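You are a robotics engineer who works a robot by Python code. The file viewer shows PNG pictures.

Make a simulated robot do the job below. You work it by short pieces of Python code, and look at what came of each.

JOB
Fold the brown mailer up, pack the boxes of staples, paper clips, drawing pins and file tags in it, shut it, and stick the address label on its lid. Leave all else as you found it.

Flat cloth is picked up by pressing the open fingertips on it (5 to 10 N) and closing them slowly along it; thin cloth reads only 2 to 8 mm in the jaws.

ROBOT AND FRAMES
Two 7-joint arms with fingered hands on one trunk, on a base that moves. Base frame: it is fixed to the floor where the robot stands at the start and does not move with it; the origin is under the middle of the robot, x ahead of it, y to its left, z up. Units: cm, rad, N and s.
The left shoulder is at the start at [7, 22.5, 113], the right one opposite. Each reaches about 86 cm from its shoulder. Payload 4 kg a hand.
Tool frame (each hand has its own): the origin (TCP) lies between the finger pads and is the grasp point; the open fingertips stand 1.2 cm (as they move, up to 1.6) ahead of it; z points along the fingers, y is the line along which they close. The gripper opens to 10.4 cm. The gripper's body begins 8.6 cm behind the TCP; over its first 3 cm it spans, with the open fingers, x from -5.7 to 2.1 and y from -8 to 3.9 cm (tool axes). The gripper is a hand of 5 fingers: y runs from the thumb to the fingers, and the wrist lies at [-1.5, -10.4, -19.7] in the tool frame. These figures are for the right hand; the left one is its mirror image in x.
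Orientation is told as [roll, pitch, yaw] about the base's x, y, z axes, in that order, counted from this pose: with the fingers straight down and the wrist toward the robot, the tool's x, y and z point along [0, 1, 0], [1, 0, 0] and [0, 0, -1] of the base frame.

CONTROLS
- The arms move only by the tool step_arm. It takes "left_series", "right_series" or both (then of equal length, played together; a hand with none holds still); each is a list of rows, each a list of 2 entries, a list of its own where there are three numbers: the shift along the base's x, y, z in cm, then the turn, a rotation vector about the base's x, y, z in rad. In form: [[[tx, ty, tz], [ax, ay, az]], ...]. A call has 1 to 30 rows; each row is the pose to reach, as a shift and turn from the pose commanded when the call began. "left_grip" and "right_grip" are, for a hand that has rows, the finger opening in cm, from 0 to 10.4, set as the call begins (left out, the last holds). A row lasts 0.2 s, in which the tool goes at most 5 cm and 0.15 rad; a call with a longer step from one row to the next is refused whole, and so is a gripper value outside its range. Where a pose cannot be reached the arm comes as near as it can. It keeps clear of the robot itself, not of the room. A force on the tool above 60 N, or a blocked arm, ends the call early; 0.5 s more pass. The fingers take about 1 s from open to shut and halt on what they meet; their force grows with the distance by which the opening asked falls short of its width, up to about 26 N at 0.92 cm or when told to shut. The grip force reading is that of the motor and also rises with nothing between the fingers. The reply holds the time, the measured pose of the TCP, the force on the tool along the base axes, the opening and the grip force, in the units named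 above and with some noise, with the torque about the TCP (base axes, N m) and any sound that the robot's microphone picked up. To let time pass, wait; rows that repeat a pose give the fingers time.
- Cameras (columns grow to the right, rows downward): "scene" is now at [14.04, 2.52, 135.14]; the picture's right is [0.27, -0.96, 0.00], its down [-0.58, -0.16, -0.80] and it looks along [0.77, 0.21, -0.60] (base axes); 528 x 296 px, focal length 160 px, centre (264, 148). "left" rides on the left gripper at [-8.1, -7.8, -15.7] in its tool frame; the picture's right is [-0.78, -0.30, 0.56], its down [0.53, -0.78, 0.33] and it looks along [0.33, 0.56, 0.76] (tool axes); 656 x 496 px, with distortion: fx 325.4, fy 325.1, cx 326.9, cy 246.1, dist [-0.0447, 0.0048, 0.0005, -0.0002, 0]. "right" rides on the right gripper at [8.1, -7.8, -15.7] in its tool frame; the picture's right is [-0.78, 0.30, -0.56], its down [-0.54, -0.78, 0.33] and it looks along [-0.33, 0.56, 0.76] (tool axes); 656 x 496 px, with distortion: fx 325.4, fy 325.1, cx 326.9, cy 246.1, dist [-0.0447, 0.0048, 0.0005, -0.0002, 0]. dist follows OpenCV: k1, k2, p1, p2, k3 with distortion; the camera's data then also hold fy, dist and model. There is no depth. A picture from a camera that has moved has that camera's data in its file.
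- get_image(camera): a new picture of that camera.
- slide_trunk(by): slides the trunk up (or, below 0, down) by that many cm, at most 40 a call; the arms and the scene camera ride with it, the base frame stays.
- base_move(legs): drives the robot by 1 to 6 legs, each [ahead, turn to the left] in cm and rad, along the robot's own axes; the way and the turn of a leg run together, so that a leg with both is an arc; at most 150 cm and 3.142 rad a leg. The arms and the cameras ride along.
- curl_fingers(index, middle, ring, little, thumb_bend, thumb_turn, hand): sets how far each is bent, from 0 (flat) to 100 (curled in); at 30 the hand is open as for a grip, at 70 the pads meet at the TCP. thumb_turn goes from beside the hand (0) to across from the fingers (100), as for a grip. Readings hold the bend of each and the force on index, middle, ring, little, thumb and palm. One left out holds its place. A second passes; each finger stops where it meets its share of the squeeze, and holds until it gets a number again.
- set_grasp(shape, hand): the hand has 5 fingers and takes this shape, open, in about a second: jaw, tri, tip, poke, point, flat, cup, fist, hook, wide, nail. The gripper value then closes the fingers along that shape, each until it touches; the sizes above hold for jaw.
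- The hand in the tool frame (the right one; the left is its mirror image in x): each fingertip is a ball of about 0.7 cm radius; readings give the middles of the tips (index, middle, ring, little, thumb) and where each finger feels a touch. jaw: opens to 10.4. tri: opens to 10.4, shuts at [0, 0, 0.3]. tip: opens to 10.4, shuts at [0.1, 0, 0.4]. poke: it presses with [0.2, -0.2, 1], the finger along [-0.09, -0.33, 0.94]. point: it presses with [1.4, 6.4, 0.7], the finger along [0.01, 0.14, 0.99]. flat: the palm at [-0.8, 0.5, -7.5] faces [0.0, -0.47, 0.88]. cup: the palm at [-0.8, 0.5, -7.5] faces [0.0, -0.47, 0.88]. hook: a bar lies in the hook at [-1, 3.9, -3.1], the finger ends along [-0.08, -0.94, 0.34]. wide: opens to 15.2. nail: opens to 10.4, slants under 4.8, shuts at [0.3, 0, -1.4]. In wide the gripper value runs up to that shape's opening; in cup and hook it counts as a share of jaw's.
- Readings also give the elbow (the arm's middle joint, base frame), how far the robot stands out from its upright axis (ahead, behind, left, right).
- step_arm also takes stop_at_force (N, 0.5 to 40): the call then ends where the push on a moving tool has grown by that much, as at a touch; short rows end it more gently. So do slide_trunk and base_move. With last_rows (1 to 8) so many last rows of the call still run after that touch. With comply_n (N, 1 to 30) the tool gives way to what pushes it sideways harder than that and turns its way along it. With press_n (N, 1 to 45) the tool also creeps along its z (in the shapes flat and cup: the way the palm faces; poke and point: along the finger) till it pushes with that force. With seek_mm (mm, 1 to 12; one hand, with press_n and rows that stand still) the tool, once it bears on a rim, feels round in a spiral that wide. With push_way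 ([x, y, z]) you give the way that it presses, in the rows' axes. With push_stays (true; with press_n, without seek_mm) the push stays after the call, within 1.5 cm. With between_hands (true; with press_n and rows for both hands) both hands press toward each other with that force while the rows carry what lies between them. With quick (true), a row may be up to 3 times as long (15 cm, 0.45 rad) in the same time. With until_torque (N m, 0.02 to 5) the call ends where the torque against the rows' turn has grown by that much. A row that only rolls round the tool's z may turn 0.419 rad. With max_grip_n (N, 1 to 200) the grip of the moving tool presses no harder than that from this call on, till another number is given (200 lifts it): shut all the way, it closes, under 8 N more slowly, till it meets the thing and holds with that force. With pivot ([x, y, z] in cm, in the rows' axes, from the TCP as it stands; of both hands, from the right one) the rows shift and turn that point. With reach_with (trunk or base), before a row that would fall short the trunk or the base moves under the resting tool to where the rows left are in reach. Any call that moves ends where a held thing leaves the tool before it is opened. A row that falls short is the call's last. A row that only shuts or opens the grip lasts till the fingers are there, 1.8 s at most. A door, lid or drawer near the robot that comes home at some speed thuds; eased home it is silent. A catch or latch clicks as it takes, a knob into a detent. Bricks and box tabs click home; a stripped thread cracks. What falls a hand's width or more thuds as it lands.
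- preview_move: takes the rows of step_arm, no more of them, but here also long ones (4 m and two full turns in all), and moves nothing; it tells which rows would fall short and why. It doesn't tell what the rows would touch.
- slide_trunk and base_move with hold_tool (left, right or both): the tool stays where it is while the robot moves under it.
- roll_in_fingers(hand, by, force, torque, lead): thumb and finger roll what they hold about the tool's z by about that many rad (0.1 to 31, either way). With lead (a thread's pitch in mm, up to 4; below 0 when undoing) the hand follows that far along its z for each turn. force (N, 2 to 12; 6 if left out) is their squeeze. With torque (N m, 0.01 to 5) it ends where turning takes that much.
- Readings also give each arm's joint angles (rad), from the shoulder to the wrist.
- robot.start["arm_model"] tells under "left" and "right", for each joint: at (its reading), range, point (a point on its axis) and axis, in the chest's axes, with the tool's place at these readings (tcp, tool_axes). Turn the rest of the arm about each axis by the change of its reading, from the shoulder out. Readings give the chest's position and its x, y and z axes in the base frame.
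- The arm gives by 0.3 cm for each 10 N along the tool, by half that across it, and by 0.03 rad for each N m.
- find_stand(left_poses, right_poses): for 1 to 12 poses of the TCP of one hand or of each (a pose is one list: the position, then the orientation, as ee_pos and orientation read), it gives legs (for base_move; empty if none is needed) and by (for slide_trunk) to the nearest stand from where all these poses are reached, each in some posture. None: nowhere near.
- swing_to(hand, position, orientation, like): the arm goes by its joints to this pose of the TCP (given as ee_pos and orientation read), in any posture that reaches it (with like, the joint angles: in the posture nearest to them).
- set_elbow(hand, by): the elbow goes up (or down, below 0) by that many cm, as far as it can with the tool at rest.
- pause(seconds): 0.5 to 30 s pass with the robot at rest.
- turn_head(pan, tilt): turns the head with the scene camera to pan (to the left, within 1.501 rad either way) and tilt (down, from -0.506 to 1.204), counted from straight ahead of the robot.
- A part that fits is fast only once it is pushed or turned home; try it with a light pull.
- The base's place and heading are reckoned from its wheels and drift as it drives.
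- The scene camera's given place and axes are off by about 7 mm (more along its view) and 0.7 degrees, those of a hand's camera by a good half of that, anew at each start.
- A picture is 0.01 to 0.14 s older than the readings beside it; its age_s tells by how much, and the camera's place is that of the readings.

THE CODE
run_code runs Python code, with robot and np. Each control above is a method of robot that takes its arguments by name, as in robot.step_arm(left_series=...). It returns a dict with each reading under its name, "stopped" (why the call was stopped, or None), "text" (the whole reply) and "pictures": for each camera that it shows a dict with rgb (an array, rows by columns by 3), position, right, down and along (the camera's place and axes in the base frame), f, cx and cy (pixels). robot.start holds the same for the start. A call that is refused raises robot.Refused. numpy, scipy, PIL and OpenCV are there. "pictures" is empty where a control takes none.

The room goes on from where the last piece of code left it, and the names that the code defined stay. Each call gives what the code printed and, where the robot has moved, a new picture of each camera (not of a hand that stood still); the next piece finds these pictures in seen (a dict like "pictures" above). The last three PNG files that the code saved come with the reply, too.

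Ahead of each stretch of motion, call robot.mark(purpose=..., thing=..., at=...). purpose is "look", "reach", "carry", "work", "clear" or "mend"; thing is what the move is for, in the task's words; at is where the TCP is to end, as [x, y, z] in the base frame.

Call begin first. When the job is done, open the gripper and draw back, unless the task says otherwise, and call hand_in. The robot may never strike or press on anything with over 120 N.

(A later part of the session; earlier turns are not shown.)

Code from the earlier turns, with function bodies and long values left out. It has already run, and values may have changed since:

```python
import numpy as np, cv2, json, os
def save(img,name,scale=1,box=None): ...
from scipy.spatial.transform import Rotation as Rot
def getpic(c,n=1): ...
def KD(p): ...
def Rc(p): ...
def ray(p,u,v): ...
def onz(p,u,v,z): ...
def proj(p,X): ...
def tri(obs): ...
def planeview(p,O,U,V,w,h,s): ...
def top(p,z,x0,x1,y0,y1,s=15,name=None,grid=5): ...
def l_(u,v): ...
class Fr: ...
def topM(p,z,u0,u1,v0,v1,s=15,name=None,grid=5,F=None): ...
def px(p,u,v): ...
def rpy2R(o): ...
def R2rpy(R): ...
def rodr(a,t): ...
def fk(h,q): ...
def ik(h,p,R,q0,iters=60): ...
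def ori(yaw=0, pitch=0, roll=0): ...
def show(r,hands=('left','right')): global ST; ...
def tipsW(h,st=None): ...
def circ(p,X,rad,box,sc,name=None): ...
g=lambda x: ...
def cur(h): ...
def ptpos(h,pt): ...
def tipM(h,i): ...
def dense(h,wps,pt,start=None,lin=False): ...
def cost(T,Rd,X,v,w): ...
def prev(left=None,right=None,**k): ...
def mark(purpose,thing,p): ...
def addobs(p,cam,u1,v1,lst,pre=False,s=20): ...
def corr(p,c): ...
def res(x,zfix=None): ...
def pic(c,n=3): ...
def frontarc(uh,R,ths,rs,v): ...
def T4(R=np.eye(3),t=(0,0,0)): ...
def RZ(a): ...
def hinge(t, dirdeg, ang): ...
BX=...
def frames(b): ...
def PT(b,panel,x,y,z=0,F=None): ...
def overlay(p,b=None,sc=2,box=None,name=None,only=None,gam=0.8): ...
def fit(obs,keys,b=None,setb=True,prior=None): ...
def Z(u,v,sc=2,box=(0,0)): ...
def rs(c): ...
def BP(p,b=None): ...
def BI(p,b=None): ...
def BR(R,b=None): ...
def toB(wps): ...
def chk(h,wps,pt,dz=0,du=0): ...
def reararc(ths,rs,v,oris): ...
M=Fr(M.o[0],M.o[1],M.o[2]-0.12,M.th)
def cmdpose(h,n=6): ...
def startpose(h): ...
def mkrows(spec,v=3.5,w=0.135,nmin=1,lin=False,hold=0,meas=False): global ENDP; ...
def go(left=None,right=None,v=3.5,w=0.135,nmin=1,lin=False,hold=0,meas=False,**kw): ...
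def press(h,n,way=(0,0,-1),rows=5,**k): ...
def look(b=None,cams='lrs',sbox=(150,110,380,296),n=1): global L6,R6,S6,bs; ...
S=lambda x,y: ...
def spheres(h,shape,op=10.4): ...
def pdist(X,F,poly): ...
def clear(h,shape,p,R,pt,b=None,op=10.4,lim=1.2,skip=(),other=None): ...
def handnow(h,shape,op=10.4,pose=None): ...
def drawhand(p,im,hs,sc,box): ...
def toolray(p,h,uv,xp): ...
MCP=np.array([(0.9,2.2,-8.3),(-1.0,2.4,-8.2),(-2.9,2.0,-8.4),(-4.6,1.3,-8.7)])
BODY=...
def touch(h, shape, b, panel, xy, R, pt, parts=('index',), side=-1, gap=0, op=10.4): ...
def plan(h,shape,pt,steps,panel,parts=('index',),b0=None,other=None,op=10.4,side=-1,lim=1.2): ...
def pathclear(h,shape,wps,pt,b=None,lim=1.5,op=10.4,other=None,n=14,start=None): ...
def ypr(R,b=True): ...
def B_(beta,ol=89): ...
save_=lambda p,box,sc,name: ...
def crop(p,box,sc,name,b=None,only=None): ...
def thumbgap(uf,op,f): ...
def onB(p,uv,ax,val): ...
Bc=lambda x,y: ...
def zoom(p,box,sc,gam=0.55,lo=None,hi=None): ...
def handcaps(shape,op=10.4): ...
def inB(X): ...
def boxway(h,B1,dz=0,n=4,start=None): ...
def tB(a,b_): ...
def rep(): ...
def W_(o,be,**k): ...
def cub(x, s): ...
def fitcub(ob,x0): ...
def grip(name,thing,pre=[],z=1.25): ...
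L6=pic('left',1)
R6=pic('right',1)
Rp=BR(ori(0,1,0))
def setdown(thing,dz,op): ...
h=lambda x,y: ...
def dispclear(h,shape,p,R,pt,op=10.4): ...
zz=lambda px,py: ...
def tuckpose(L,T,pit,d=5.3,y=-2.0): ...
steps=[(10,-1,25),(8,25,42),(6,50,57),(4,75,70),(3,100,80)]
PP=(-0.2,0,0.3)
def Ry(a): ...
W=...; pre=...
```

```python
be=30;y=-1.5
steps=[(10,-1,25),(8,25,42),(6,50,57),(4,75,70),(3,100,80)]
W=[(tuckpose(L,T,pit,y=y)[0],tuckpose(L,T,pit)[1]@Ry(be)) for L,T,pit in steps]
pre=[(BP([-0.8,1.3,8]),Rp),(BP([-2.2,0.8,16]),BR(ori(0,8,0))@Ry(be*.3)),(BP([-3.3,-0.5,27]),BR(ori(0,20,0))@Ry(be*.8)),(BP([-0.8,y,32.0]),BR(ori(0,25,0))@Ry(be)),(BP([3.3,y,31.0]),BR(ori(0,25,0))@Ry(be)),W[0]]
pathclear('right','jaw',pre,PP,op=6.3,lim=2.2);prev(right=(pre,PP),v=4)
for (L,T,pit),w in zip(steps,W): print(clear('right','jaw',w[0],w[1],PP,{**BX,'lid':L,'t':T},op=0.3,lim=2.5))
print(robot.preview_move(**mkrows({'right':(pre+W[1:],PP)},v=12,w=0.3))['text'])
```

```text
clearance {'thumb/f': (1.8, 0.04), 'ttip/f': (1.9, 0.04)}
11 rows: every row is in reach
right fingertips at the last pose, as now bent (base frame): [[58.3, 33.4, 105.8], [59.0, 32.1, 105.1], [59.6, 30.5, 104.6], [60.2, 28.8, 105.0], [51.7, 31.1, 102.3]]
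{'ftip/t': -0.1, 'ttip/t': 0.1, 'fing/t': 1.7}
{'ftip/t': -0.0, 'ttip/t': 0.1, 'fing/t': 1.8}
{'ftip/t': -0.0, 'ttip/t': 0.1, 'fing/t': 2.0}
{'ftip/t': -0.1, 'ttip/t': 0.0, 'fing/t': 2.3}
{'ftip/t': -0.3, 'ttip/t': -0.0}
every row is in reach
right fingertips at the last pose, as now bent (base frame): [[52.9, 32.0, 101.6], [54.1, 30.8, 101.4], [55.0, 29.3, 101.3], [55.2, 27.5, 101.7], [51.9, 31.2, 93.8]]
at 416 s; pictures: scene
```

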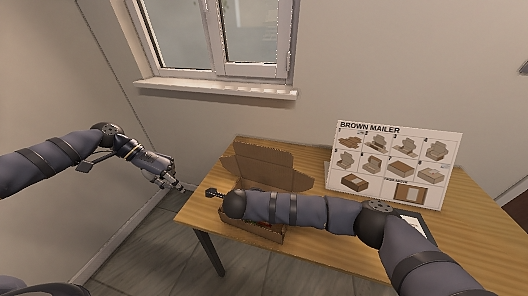

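```python
mark('reach','front flap of the mailer lid',W[0][0])
r=go(right=(pre,PP),v=4.0,max_grip_n=8)
look(cams='lr')
```

```text
t 419.0 stopped: None
  left M [-10.74  28.16  14.65] F [-0.1  0.1 -0.1] w 9.62 ff [0.1, 0.0, 0.0, 0.0, 0.1, 0.1]
  right M [ 0.56 -3.54 28.11] F [0.4 0.3 0.4] w 6.23 ff [0.0, 0.0, 0.1, 0.0, 0.0, 0.0]
  > right joints allow a turn about the tool's z of: [1.222, -4.189]
at 419 s; pictures: scene, right, l.png, r.png
```

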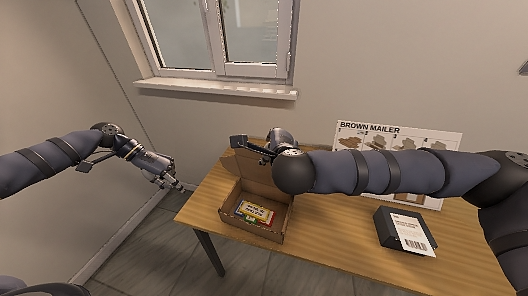

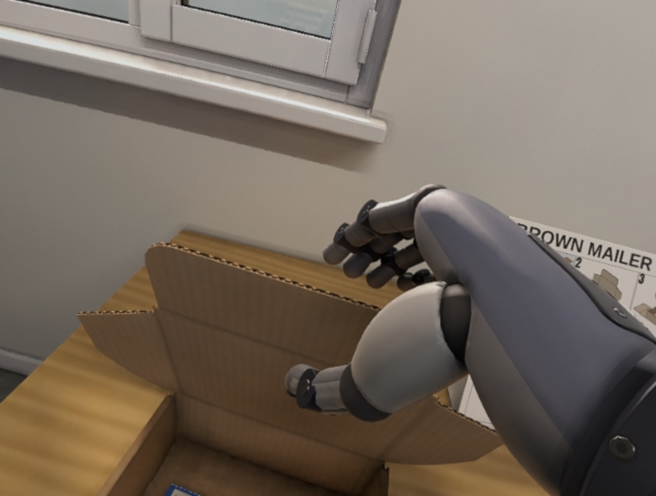

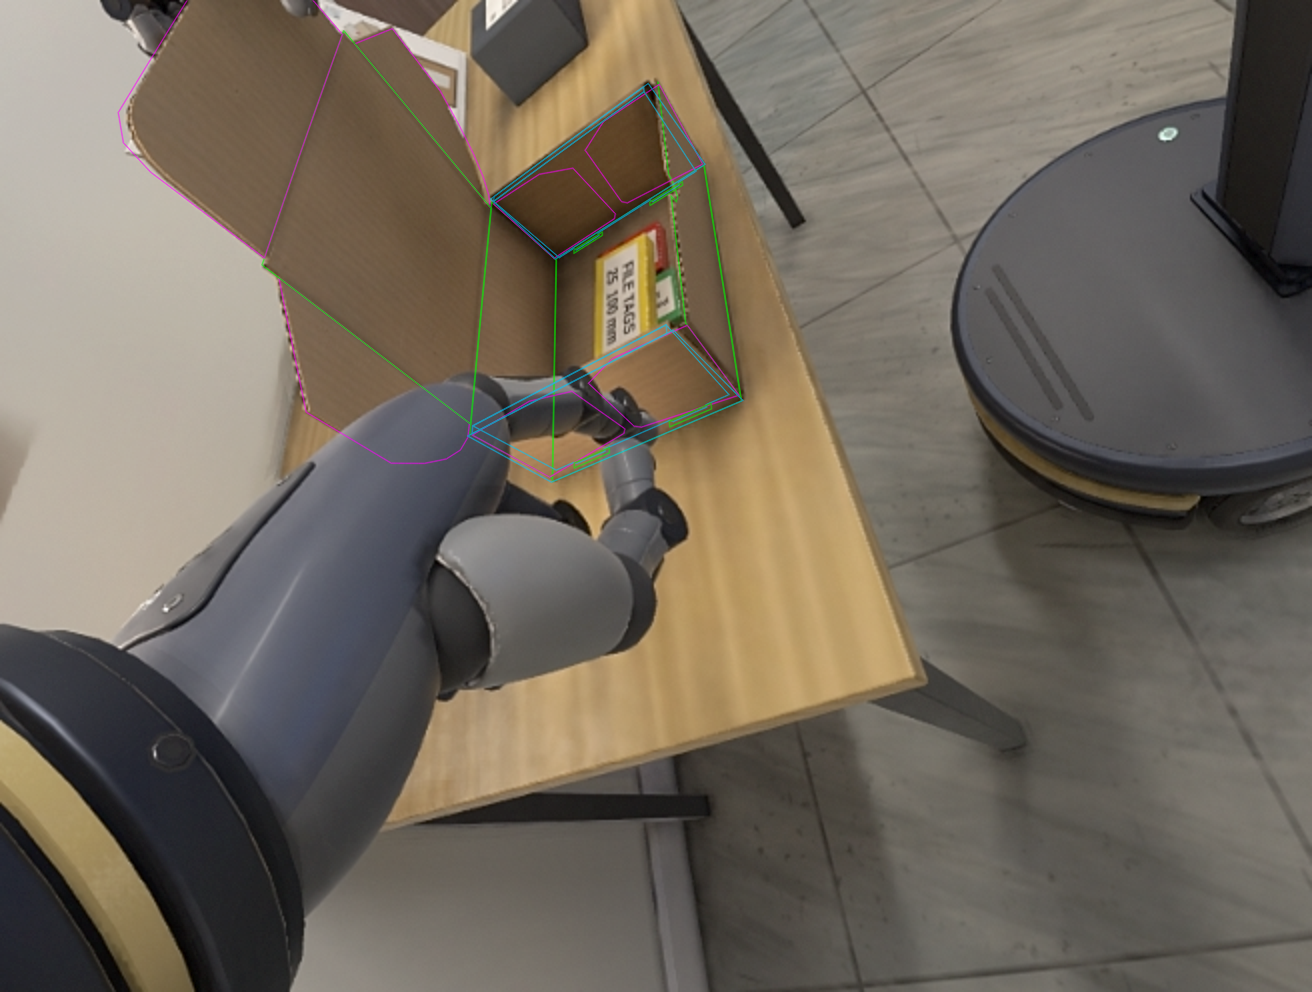

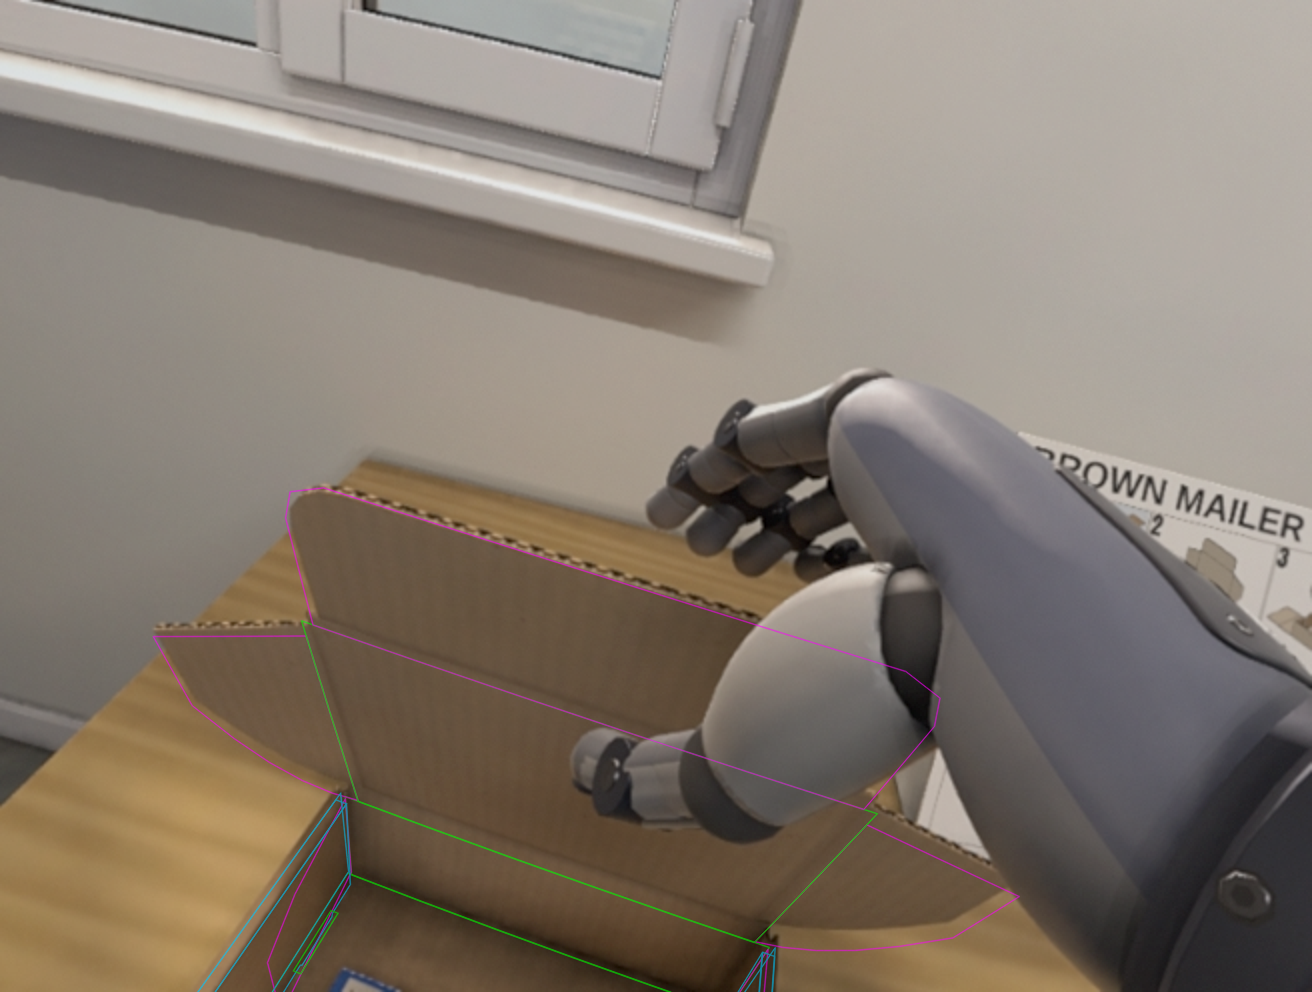

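```python
RT1=R6
r=show(robot.step_arm(right_series=[[[0,0,0],[0,0,0]]],right_grip=0,max_grip_n=8))
print(ST['right_fingertips'],ST.get('right_touch'))
look(cams='r')
```

```text
t 421.9 stopped: None
  left M [-10.74  28.15  14.64] F [-0.1 -0.3  0.7] w 9.62 ff [0.0, 0.0, 0.0, 0.0, 0.0, 0.0]
  right M [ 0.56 -3.5  28.06] F [ 0.3 -0.4  0. ] w 0.13 ff [3.7, 0.3, 1.9, 0.7, 6.3, 0.0]
  > right joints allow a turn about the tool's z of: [1.222, -4.189]
[[0.49, 0.24, 0.4], [-1.15, 0.29, 0.38], [-2.75, 0.02, 0.13], [-4.22, 0.11, -1.22], [0.0, -1.09, 0.25]] [[0.58, -0.18, 0.26], [-1.12, -0.27, 0.18], [-2.68, -0.41, 0.01], [-4.26, -0.3, -1.23], [-0.03, -0.62, 0.4]]
at 422 s; pictures: scene, right, r.png
```

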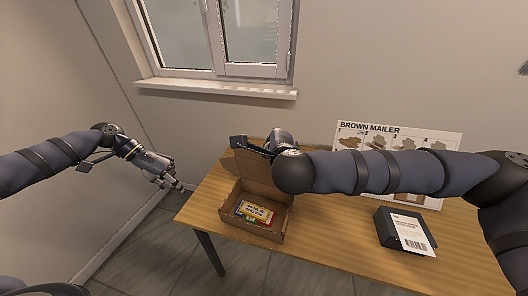

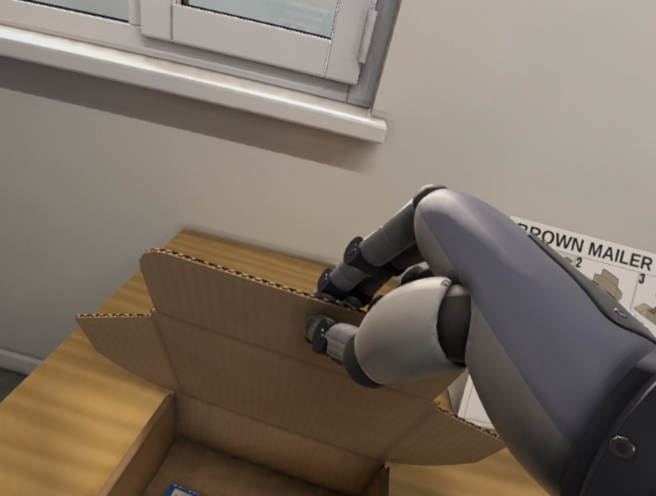

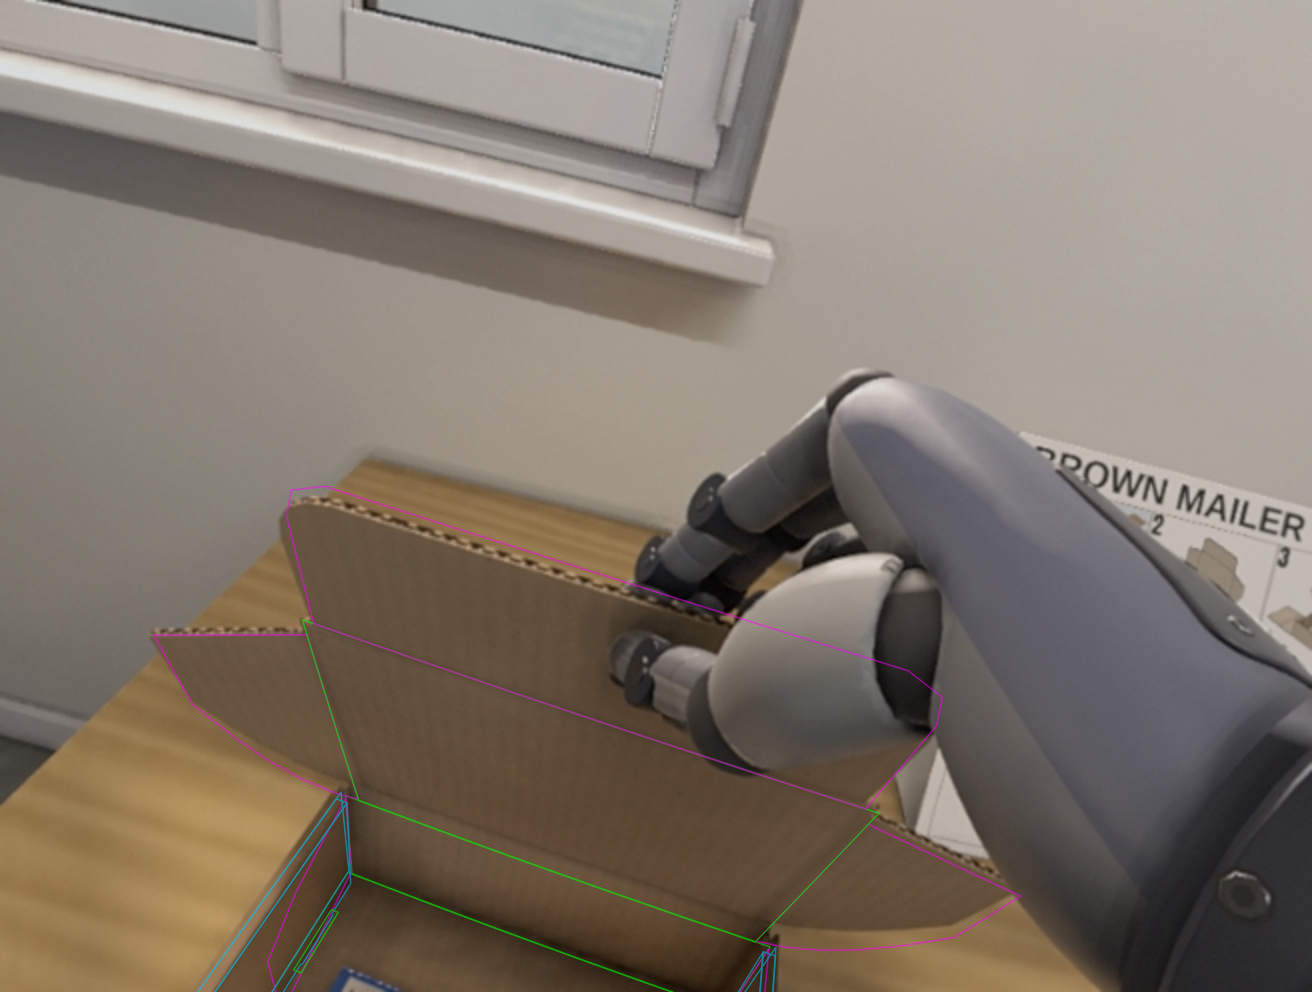

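```python
PP=(-0.2,-0.4,0.3)
p0=ptpos('right',PP);q=np.linalg.inv(frames({**BX,'t':3})['t'])@np.r_[p0,1];print(q.round(2))
steps=[(8.5,25,42),(7,50,58),(5.5,75,72),(4,102,84)]
W=[(tuckpose(L,T,pit,d=q[0],y=q[1])[0],tuckpose(L,T,pit)[1]@Ry(be)) for L,T,pit in steps]
chk('right',W,PP)
print(clear('right','jaw',W[-1][0],W[-1][1],PP,{**BX,'lid':4,'t':102},op=0.3,lim=4))
mark('work','front flap of the mailer lid',W[-1][0])
r=go(right=(W,PP),v=1.2,w=0.11,meas=True)
print(ST['right_fingertips'],ST.get('right_touch'))
look({**BX,'lid':4,'t':102},cams='lr')
```

```text
[ 5.17 -1.67  0.12  1.  ]
['d35 m0.36', 'd35 m0.39', 'd37 m0.49', 'd41 m0.61']
{'ttip/t': -0.4, 'ftip/t': 0.1, 'thumb/t': 2.1, 'ftip/lid': 3.0, 'fing/t': 3.0, 'palm/t': 3.3}
t 424.5 stopped: None
  left M [-10.76  28.14  14.67] F [ 0.1  1.  -0.1] w 9.62 ff [0.1, 0.0, 0.0, 0.0, 0.0, 0.0]
  right M [-2.33 -3.05 21.99] F [-1.4  0.5  2.8] w 0.02 ff [8.5, 1.3, 0.6, 0.0, 9.1, 0.0]
  > right joints allow a turn about the tool's z of: [1.745, -2.094]
[[0.46, 0.71, 0.48], [-1.15, 0.29, 0.38], [-2.92, 0.01, -0.04], [-4.19, 0.17, -1.25], [0.09, -0.87, 0.24]] [[0.65, 0.59, -0.48], [-0.94, -0.14, -0.07], [-2.61, -0.52, -0.23], None, [-0.08, -0.5, 0.51]]
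at 424 s; pictures: scene, right, l.png, r.png
```

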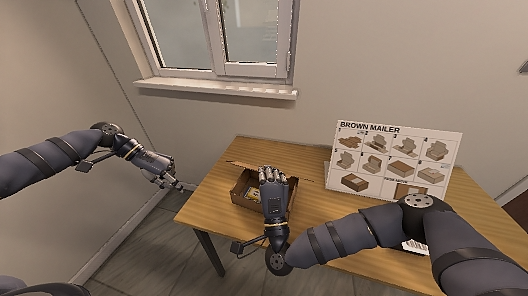

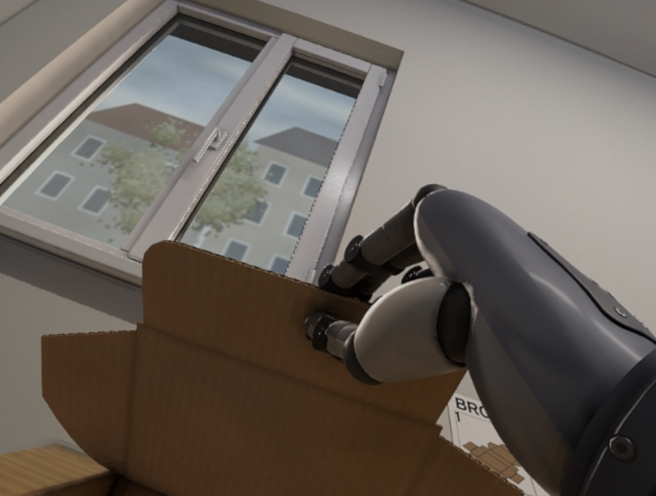

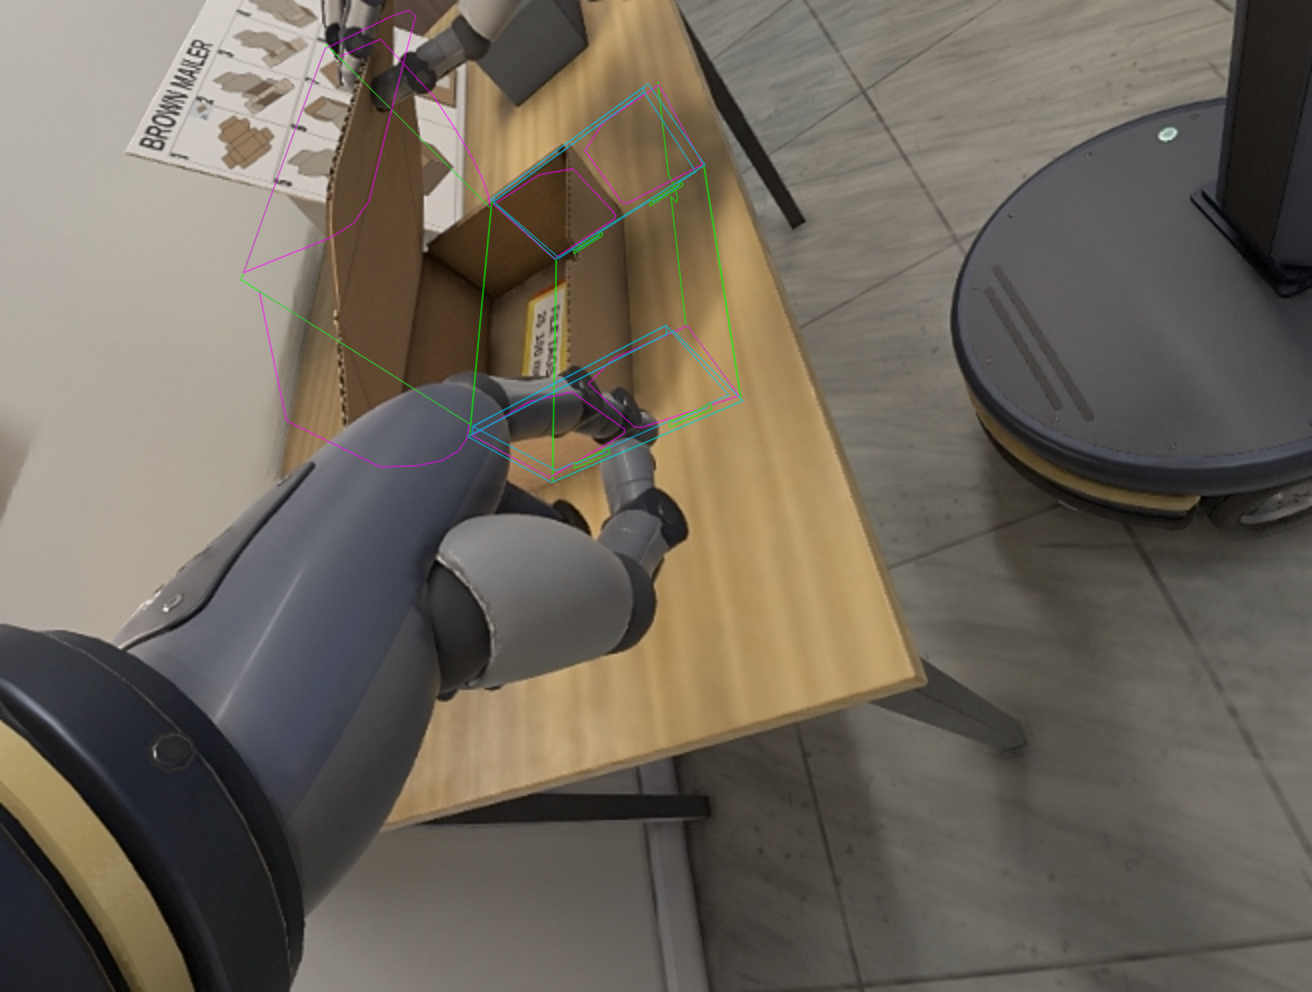

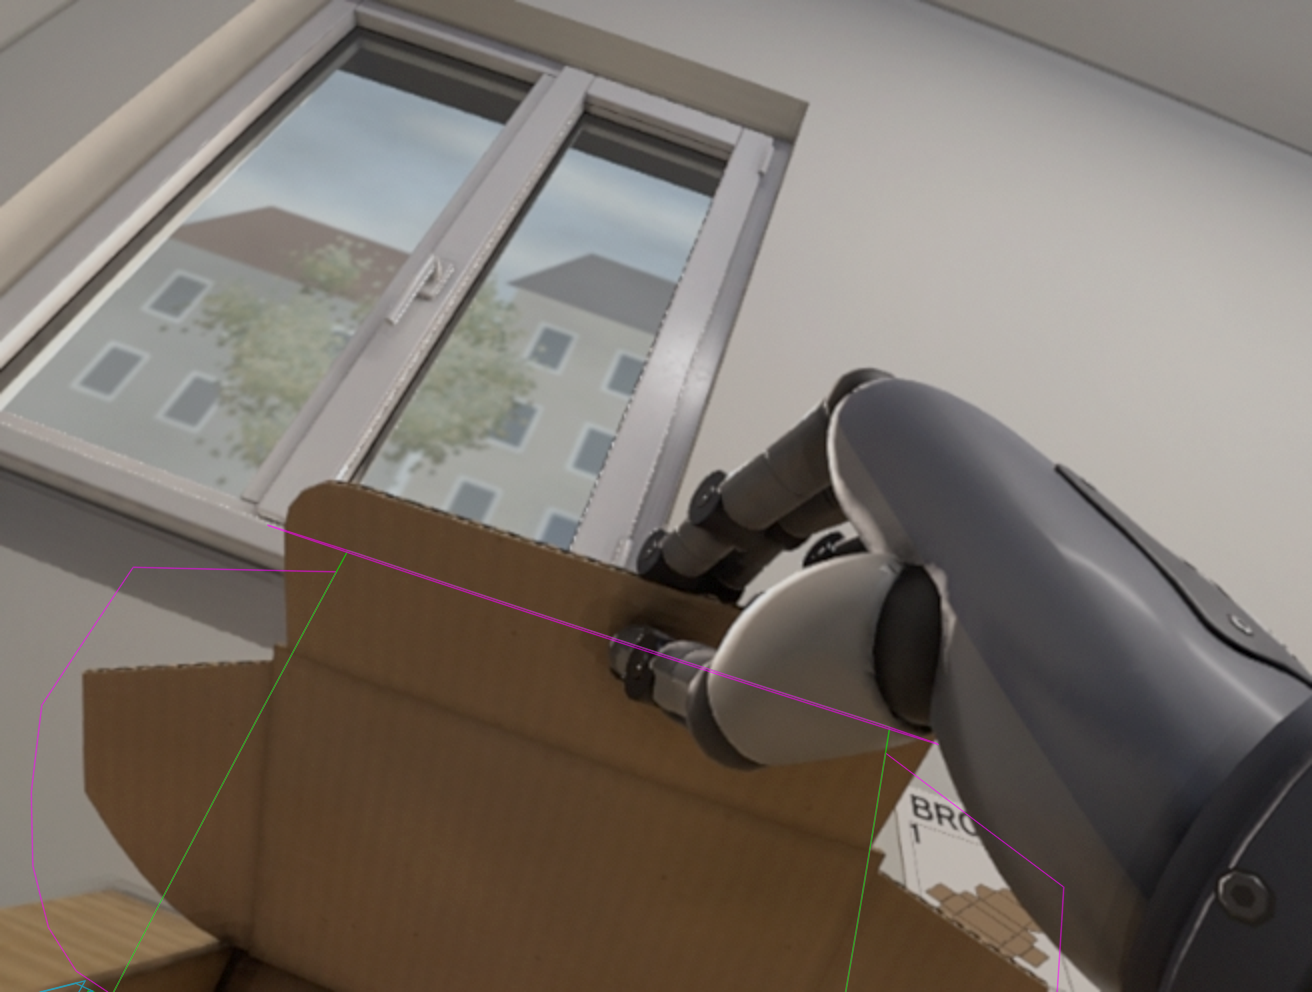

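```python
BX0=dict(BX)
b0={**BX,'u':5,'lid':45,'t':10}
obs=[(L6,'f',(7.65,11.2),Z(565,147)),(L6,'base',(-7.65,-11.45),Z(622,210)),(L6,'r',(7.65,-11.2),Z(424,250)),
 (R6,'dl',(6.7,-11.73),Z(83,673)),(R6,'dl',(6.7,-6.6),Z(85,792)),(R6,'lid',(15,10.46),Z(275,647)),(R6,'lid',(15,-10.46),Z(884,851)),(R6,'lid',(0,10.46),Z(247,955)),
 (R6,'t',((7,-8.4),(7,8.4)),Z(450,512)),(R6,'t',((7,-8.4),(7,8.4)),Z(600,558)),(R6,'t',((0,10),(5.2,10)),Z(285,560))]
b=fit(obs,['u','v','yaw','lid','t','dl','f'],b0)
look(cams='lrs')
```

```text
{'u': 4.62, 'v': -2.29, 'yaw': -6.17, 'lid': 44.18, 't': 9.09, 'dl': 9.14, 'f': 85.18} res [0.7 4.  0.8 1.1 0.7 2.7 1.5 1.3 0.4 0.2 0.4]
at 424 s; pictures: l.png, r.png, s.png
```

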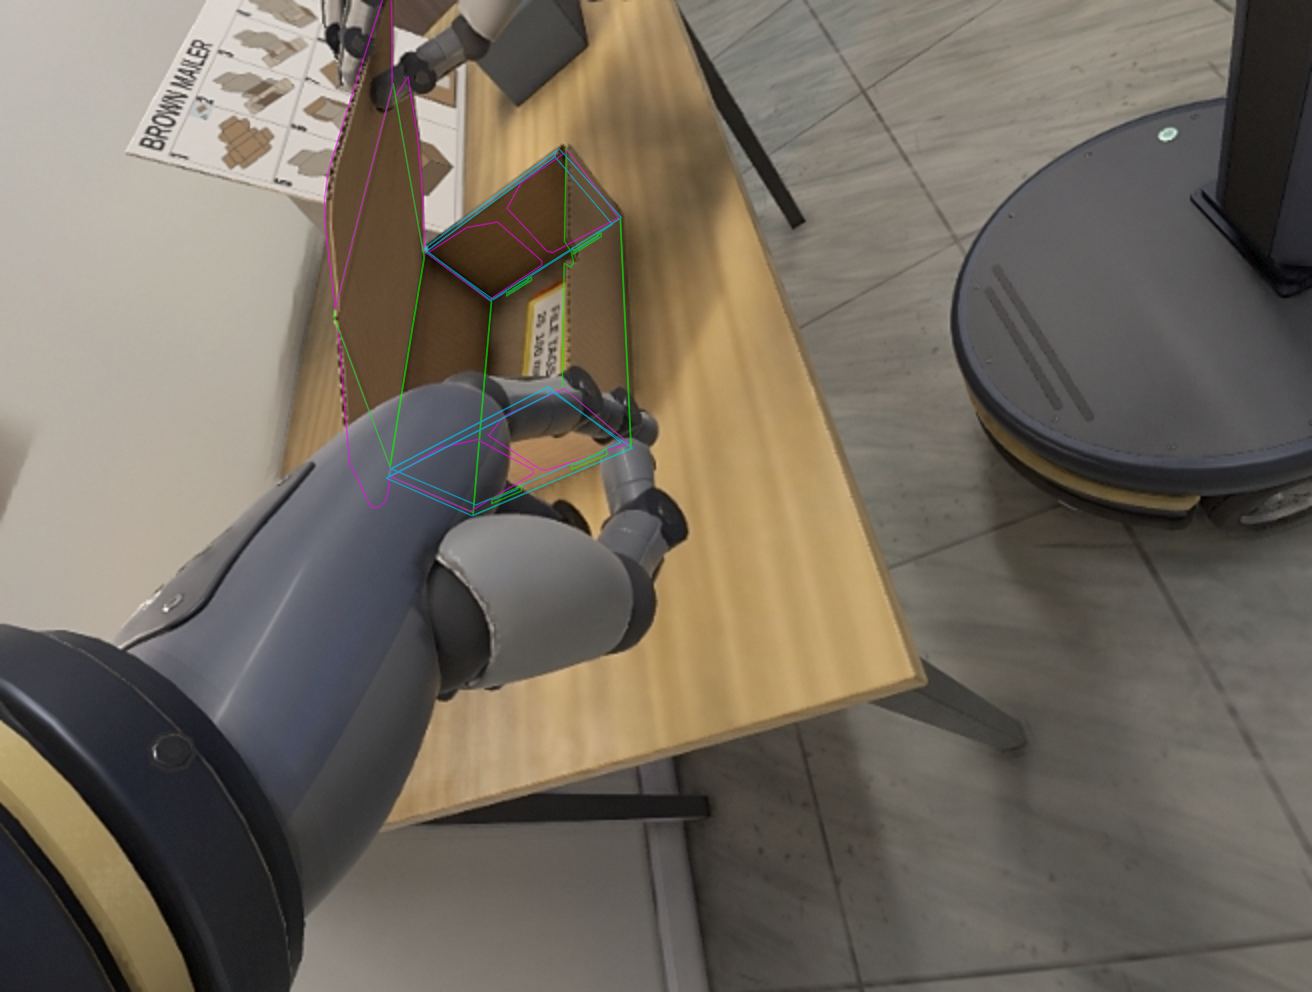

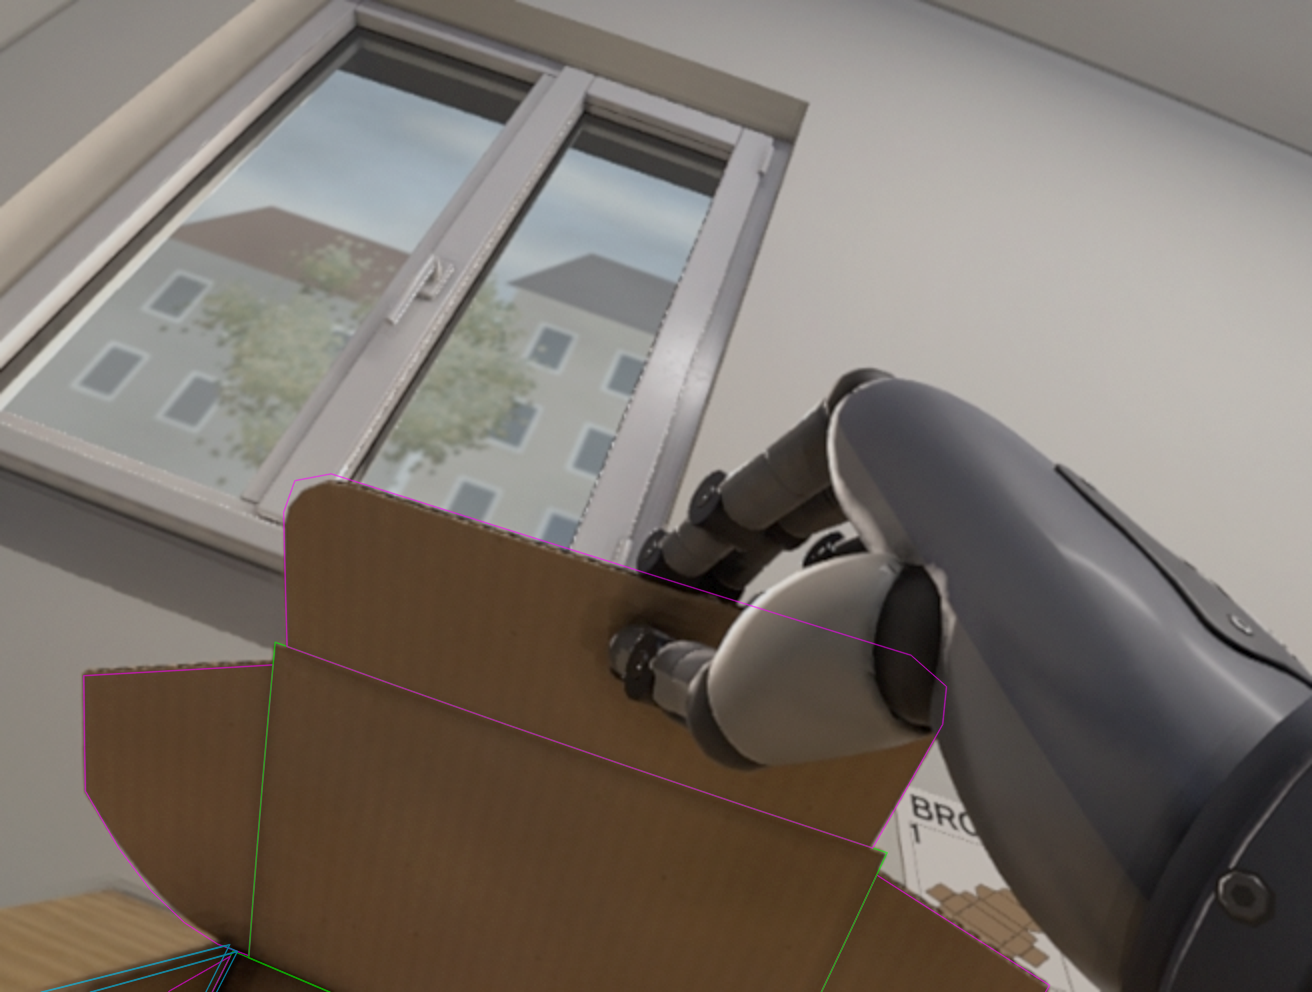

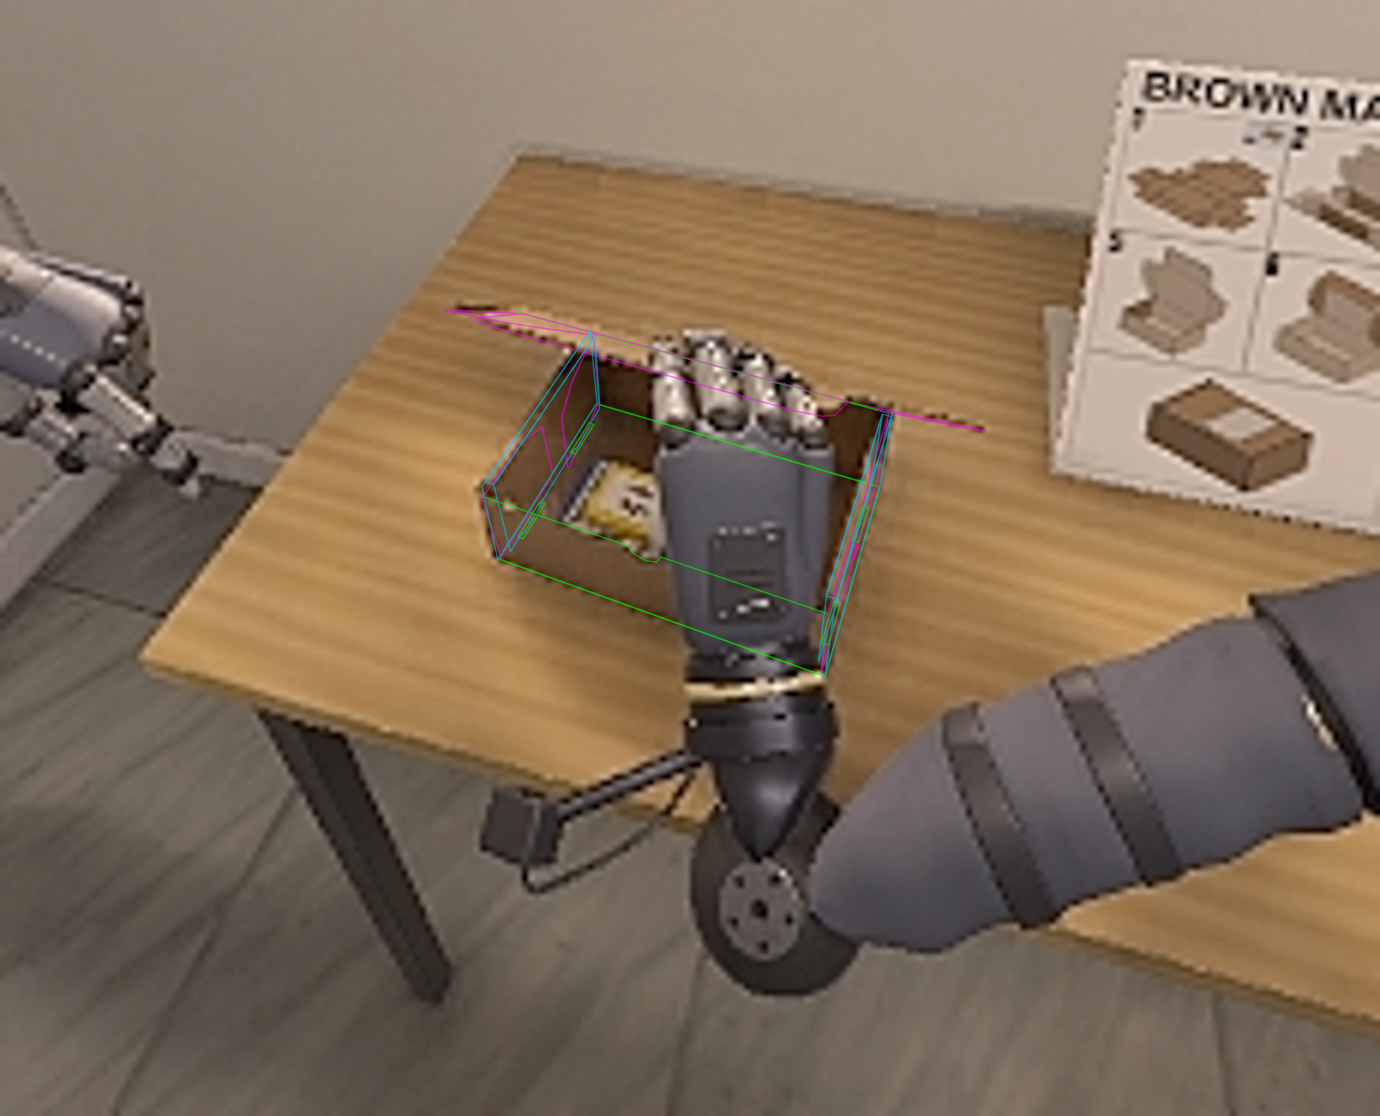

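```python
r=robot.pause(seconds=2.0)
print(r['text'])
Fm=np.array(r['right_mean force'])@M.R;print(Fm, np.array(r['right_wrist_torque'])@M.R)
```

```text
time_s: 426.5
left_ee_pos: [33.49, 57.37, 90.74]
left_orientation: [-0.006, -0.037, -1.04]
left_ft_force: [0.0, -0.2, -0.3]
left_mean force: [0.01, 0.08, -0.11]
left_wrist_torque: [0.0, 0.01, -0.02]
left_width: 9.62
left_grip_force: 0.1
left_shape: point
left_bend: [29.0, 100.0, 100.0, 100.0, 99.0, 87.0]
left_finger forces: [0.0, 0.0, 0.1, 0.0, 0.0, 0.1]
left_fingertips: [[-1.4, 6.18, 0.06], [0.99, -0.73, -5.74], [2.5, -1.01, -6.22], [3.7, -1.08, -6.73], [-1.86, 3.06, -2.69]]
left_joint angles: [0.965, 1.597, -1.033, 1.662, 2.255, -1.37, -1.424]
left_elbow: [0.31, 57.14, 112.15]
right_ee_pos: [52.52, 31.12, 98.01]
right_orientation: [0.512, -1.459, 0.275]
right_ft_force: [-1.3, -0.4, 1.2]
right_mean force: [-1.54, -0.45, 1.85]
right_wrist_torque: [-0.01, 0.2, 0.01]
right_width: 0.0
right_grip_force: 8.0
right_shape: jaw
right_bend: [68.0, 71.0, 72.0, 72.0, 68.0, 100.0]
right_finger forces: [9.7, 0.7, 0.4, 0.0, 10.1, 0.0]
right_fingertips: [[0.75, 0.56, 0.41], [-1.15, 0.29, 0.38], [-2.79, -0.08, -0.01], [-4.19, 0.17, -1.25], [0.07, -1.11, 0.23]]
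right_touch: [[0.75, 0.58, -0.89], [-0.87, -0.29, 0.02], [-2.55, -0.61, -0.29], -, [-0.08, -0.54, 0.45]]
right_joint angles: [1.33, 0.066, -2.105, 1.878, -0.934, -1.796, 1.998]
right_elbow: [56.65, -5.56, 102.86]
trunk travel left (down, up): [-61.4, 32.6]
robot x, y, heading: [11.93, 2.57, 0.358]
stands out: [50.2, 27.0, 62.2, 30.8]
chest position: [12.02, 2.16, 111.82]
chest axes: [[0.9361, 0.3516, 0.0002], [-0.3516, 0.9361, -0.0001], [-0.0002, 0.0001, 1.0]]
head pan, tilt: [0.271, 0.641]
[-1.6   0.12  1.85] [0.061 0.191 0.01 ]
at 426 s; pictures: scene
```

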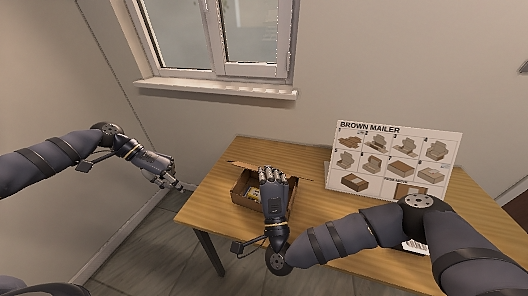

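```python
PIL=np.array([-1.4,6.18,0.06])
oth=handnow('right','jaw',0.3)
res=[]
for yaw in (-20,-35,-50,-65,-80):
  for pit in (-15,0,15,30):
    for rol in (-40,-25,-10,0,15,30):
      for u in (-3.5,-5):
        R=BR(ori(yaw,pit,rol));p=BP([u,11.1,8.75])
        c=clear('left','point0',p,R,PIL,BX,lim=6,other=oth,skip=('sl','il','ol','efl','erl','f'))
        c2=clear('left','point0',p,R,PIL,BX,lim=6);c2={k:v for k,v in c2.items() if not k.startswith('index')}
        m=min(list(c.values())+list(c2.values())+[6])
        res.append((m,yaw,pit,rol,u,list(c.items())[:1],list(c2.items())[:1],BI(p+R@(np.array([1.5,-10.4,-19.7])-PIL)).round(0)))
res.sort(key=lambda x:-x[0])
for x in res[:25]: print(x)
print(cur('left'),ypr(cur('left')[1]),BI(ptpos('left',PIL)))
```

```text
(3.0, -20, 0, -40, -5, [('index/dl', 4.0)], [('thumb/ol', 3.0)], array([-15.,  31.,  22.]))
(3.0, -35, 0, -10, -5, [('palm/dl', 3.1)], [('thumb/ol', 3.0)], array([-15.,  26.,  28.]))
(2.9, -20, 0, -25, -5, [('index/dl', 4.1)], [('thumb/ol', 2.9)], array([-17.,  27.,  25.]))
(2.9, -35, 0, 0, -5, [('fist/dl', 3.6)], [('thumb/ol', 2.9)], array([-17.,  23.,  29.]))
(2.9, -35, 15, -40, -5, [('index/dl', 4.1)], [('thumb/ol', 2.9)], array([-12.,  34.,  17.]))
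(2.9, -50, 15, -10, -5, [('fist/dl', 2.9)], [('fist/dl', 2.9)], array([-14.,  31.,  23.]))
(2.9, -50, 30, -40, -3.5, [('index/dl', 3.0)], [('thumb/ol', 2.9)], array([-6., 37., 12.]))
(2.9, -50, 30, -40, -5, [('fist/table', 3.6)], [('thumb/ol', 2.9)], array([-7., 37., 12.]))
(2.9, -65, 30, -10, -5, [('palm/dl', 2.9)], [('palm/dl', 2.9)], array([-9., 35., 17.]))
(2.8, -20, 0, -10, -5, [('index/dl', 4.3)], [('thumb/ol', 2.8)], array([-18.,  23.,  28.]))
(2.8, -20, 0, 0, -5, [('palm/t', 4.1)], [('thumb/ol', 2.8)], array([-20.,  19.,  29.]))
(2.8, -35, 15, -40, -3.5, [('index/dl', 2.8)], [('thumb/ol', 2.9)], array([-11.,  34.,  17.]))
(2.7, -20, -15, -10, -5, [('palm/dl', 2.7)], [('palm/dl', 2.7)], array([-13.,  21.,  31.]))
(2.7, -20, 0, -40, -3.5, [('index/dl', 2.7)], [('palm/dl', 2.9)], array([-14.,  31.,  22.]))
(2.7, -20, 0, -25, -3.5, [('index/dl', 2.7)], [('palm/dl', 2.8)], array([-15.,  27.,  25.]))
(2.7, -20, 0, -10, -3.5, [('index/dl', 3.0)], [('thumb/ol', 2.7)], array([-17.,  23.,  28.]))
(2.7, -35, 15, -25, -3.5, [('palm/dl', 3.0)], [('thumb/ol', 2.7)], array([-14.,  32.,  21.]))
(2.7, -35, 15, -25, -5, [('palm/dl', 4.2)], [('thumb/ol', 2.7)], array([-15.,  32.,  21.]))
(2.7, -50, 30, -25, -3.5, [('palm/dl', 3.4)], [('thumb/ol', 2.7)], array([-10.,  36.,  15.]))
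(2.7, -50, 30, -25, -5, [('palm/dl', 4.2)], [('thumb/ol', 2.7)], array([-11.,  36.,  15.]))
(2.7, -65, 30, 0, -5, [('palm/dl', 3.5)], [('thumb/ol', 2.7)], array([-13.,  34.,  18.]))
(2.6, -20, 0, 0, -3.5, [('index/dl', 3.3)], [('thumb/ol', 2.6)], array([-18.,  19.,  29.]))
(2.6, -20, 0, 15, -5, [('palm/t', 3.6)], [('thumb/f', 2.6)], array([-21.,  15.,  29.]))
(2.6, -35, 0, 15, -5, [('palm/t', 3.9)], [('thumb/ol', 2.6)], array([-20.,  19.,  29.]))
(2.6, -50, 15, 0, -5, [('palm/dl', 3.5)], [('thumb/ol', 2.6)], array([-16.,  29.,  24.]))
(array([-10.761,  28.135,  14.671]), array([[ 0.985,  0.171,  0.   ],
       [ 0.171, -0.985, -0.037],
       [-0.006,  0.037, -0.999]])) [-74.    2.1  -0.3] [-18.21   22.269  14.848]
at 426 s; pictures: none, as the robot has not moved
```

```python
RLh=BR(ori(-35,-6,-5))
wl=[(BP([-9.5,14.5,12.5]),BR(ori(-48,-3,-3))),(BP([-4.8,11.1,9.7]),RLh)]
chk('left',wl,PIL);pathclear('left','point0',wl,PIL,lim=2.5,other=oth)
mark('reach','left wall of the mailer (to hold it)',BP([-4.8,11.1,8.7])-RLh@PIL)
r=go(left=(wl,PIL),v=3.0)
look(cams='l',n=2)
print(BI(ptpos('left',ST['left_fingertips'][0])))
```

```text
['d40 m0.61', 'd40 m0.59']
clearance {'index/ol': (1.1, 1.0), 'index/sl': (1.0, 1.0), 'index/il': (1.1, 1.0), 'index/efl': (1.3, 1.0)}
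t 428.5 stopped: None
  left M [-2.65 14.38 10.27] F [-0.6  0.7 -0.1] w 9.62 ff [0.0, 0.0, 0.0, 0.0, 0.0, 0.0]
  right M [-2.17 -3.11 21.92] F [-0.5 -0.4  0.7] w 0.07 ff [9.0, 0.0, 0.3, 0.1, 8.9, 0.0]
  > left joints allow a turn about the tool's z of: [2.967, -3.142]
[-4.775 11.12   9.699]
at 428 s; pictures: scene, left, l.png
```

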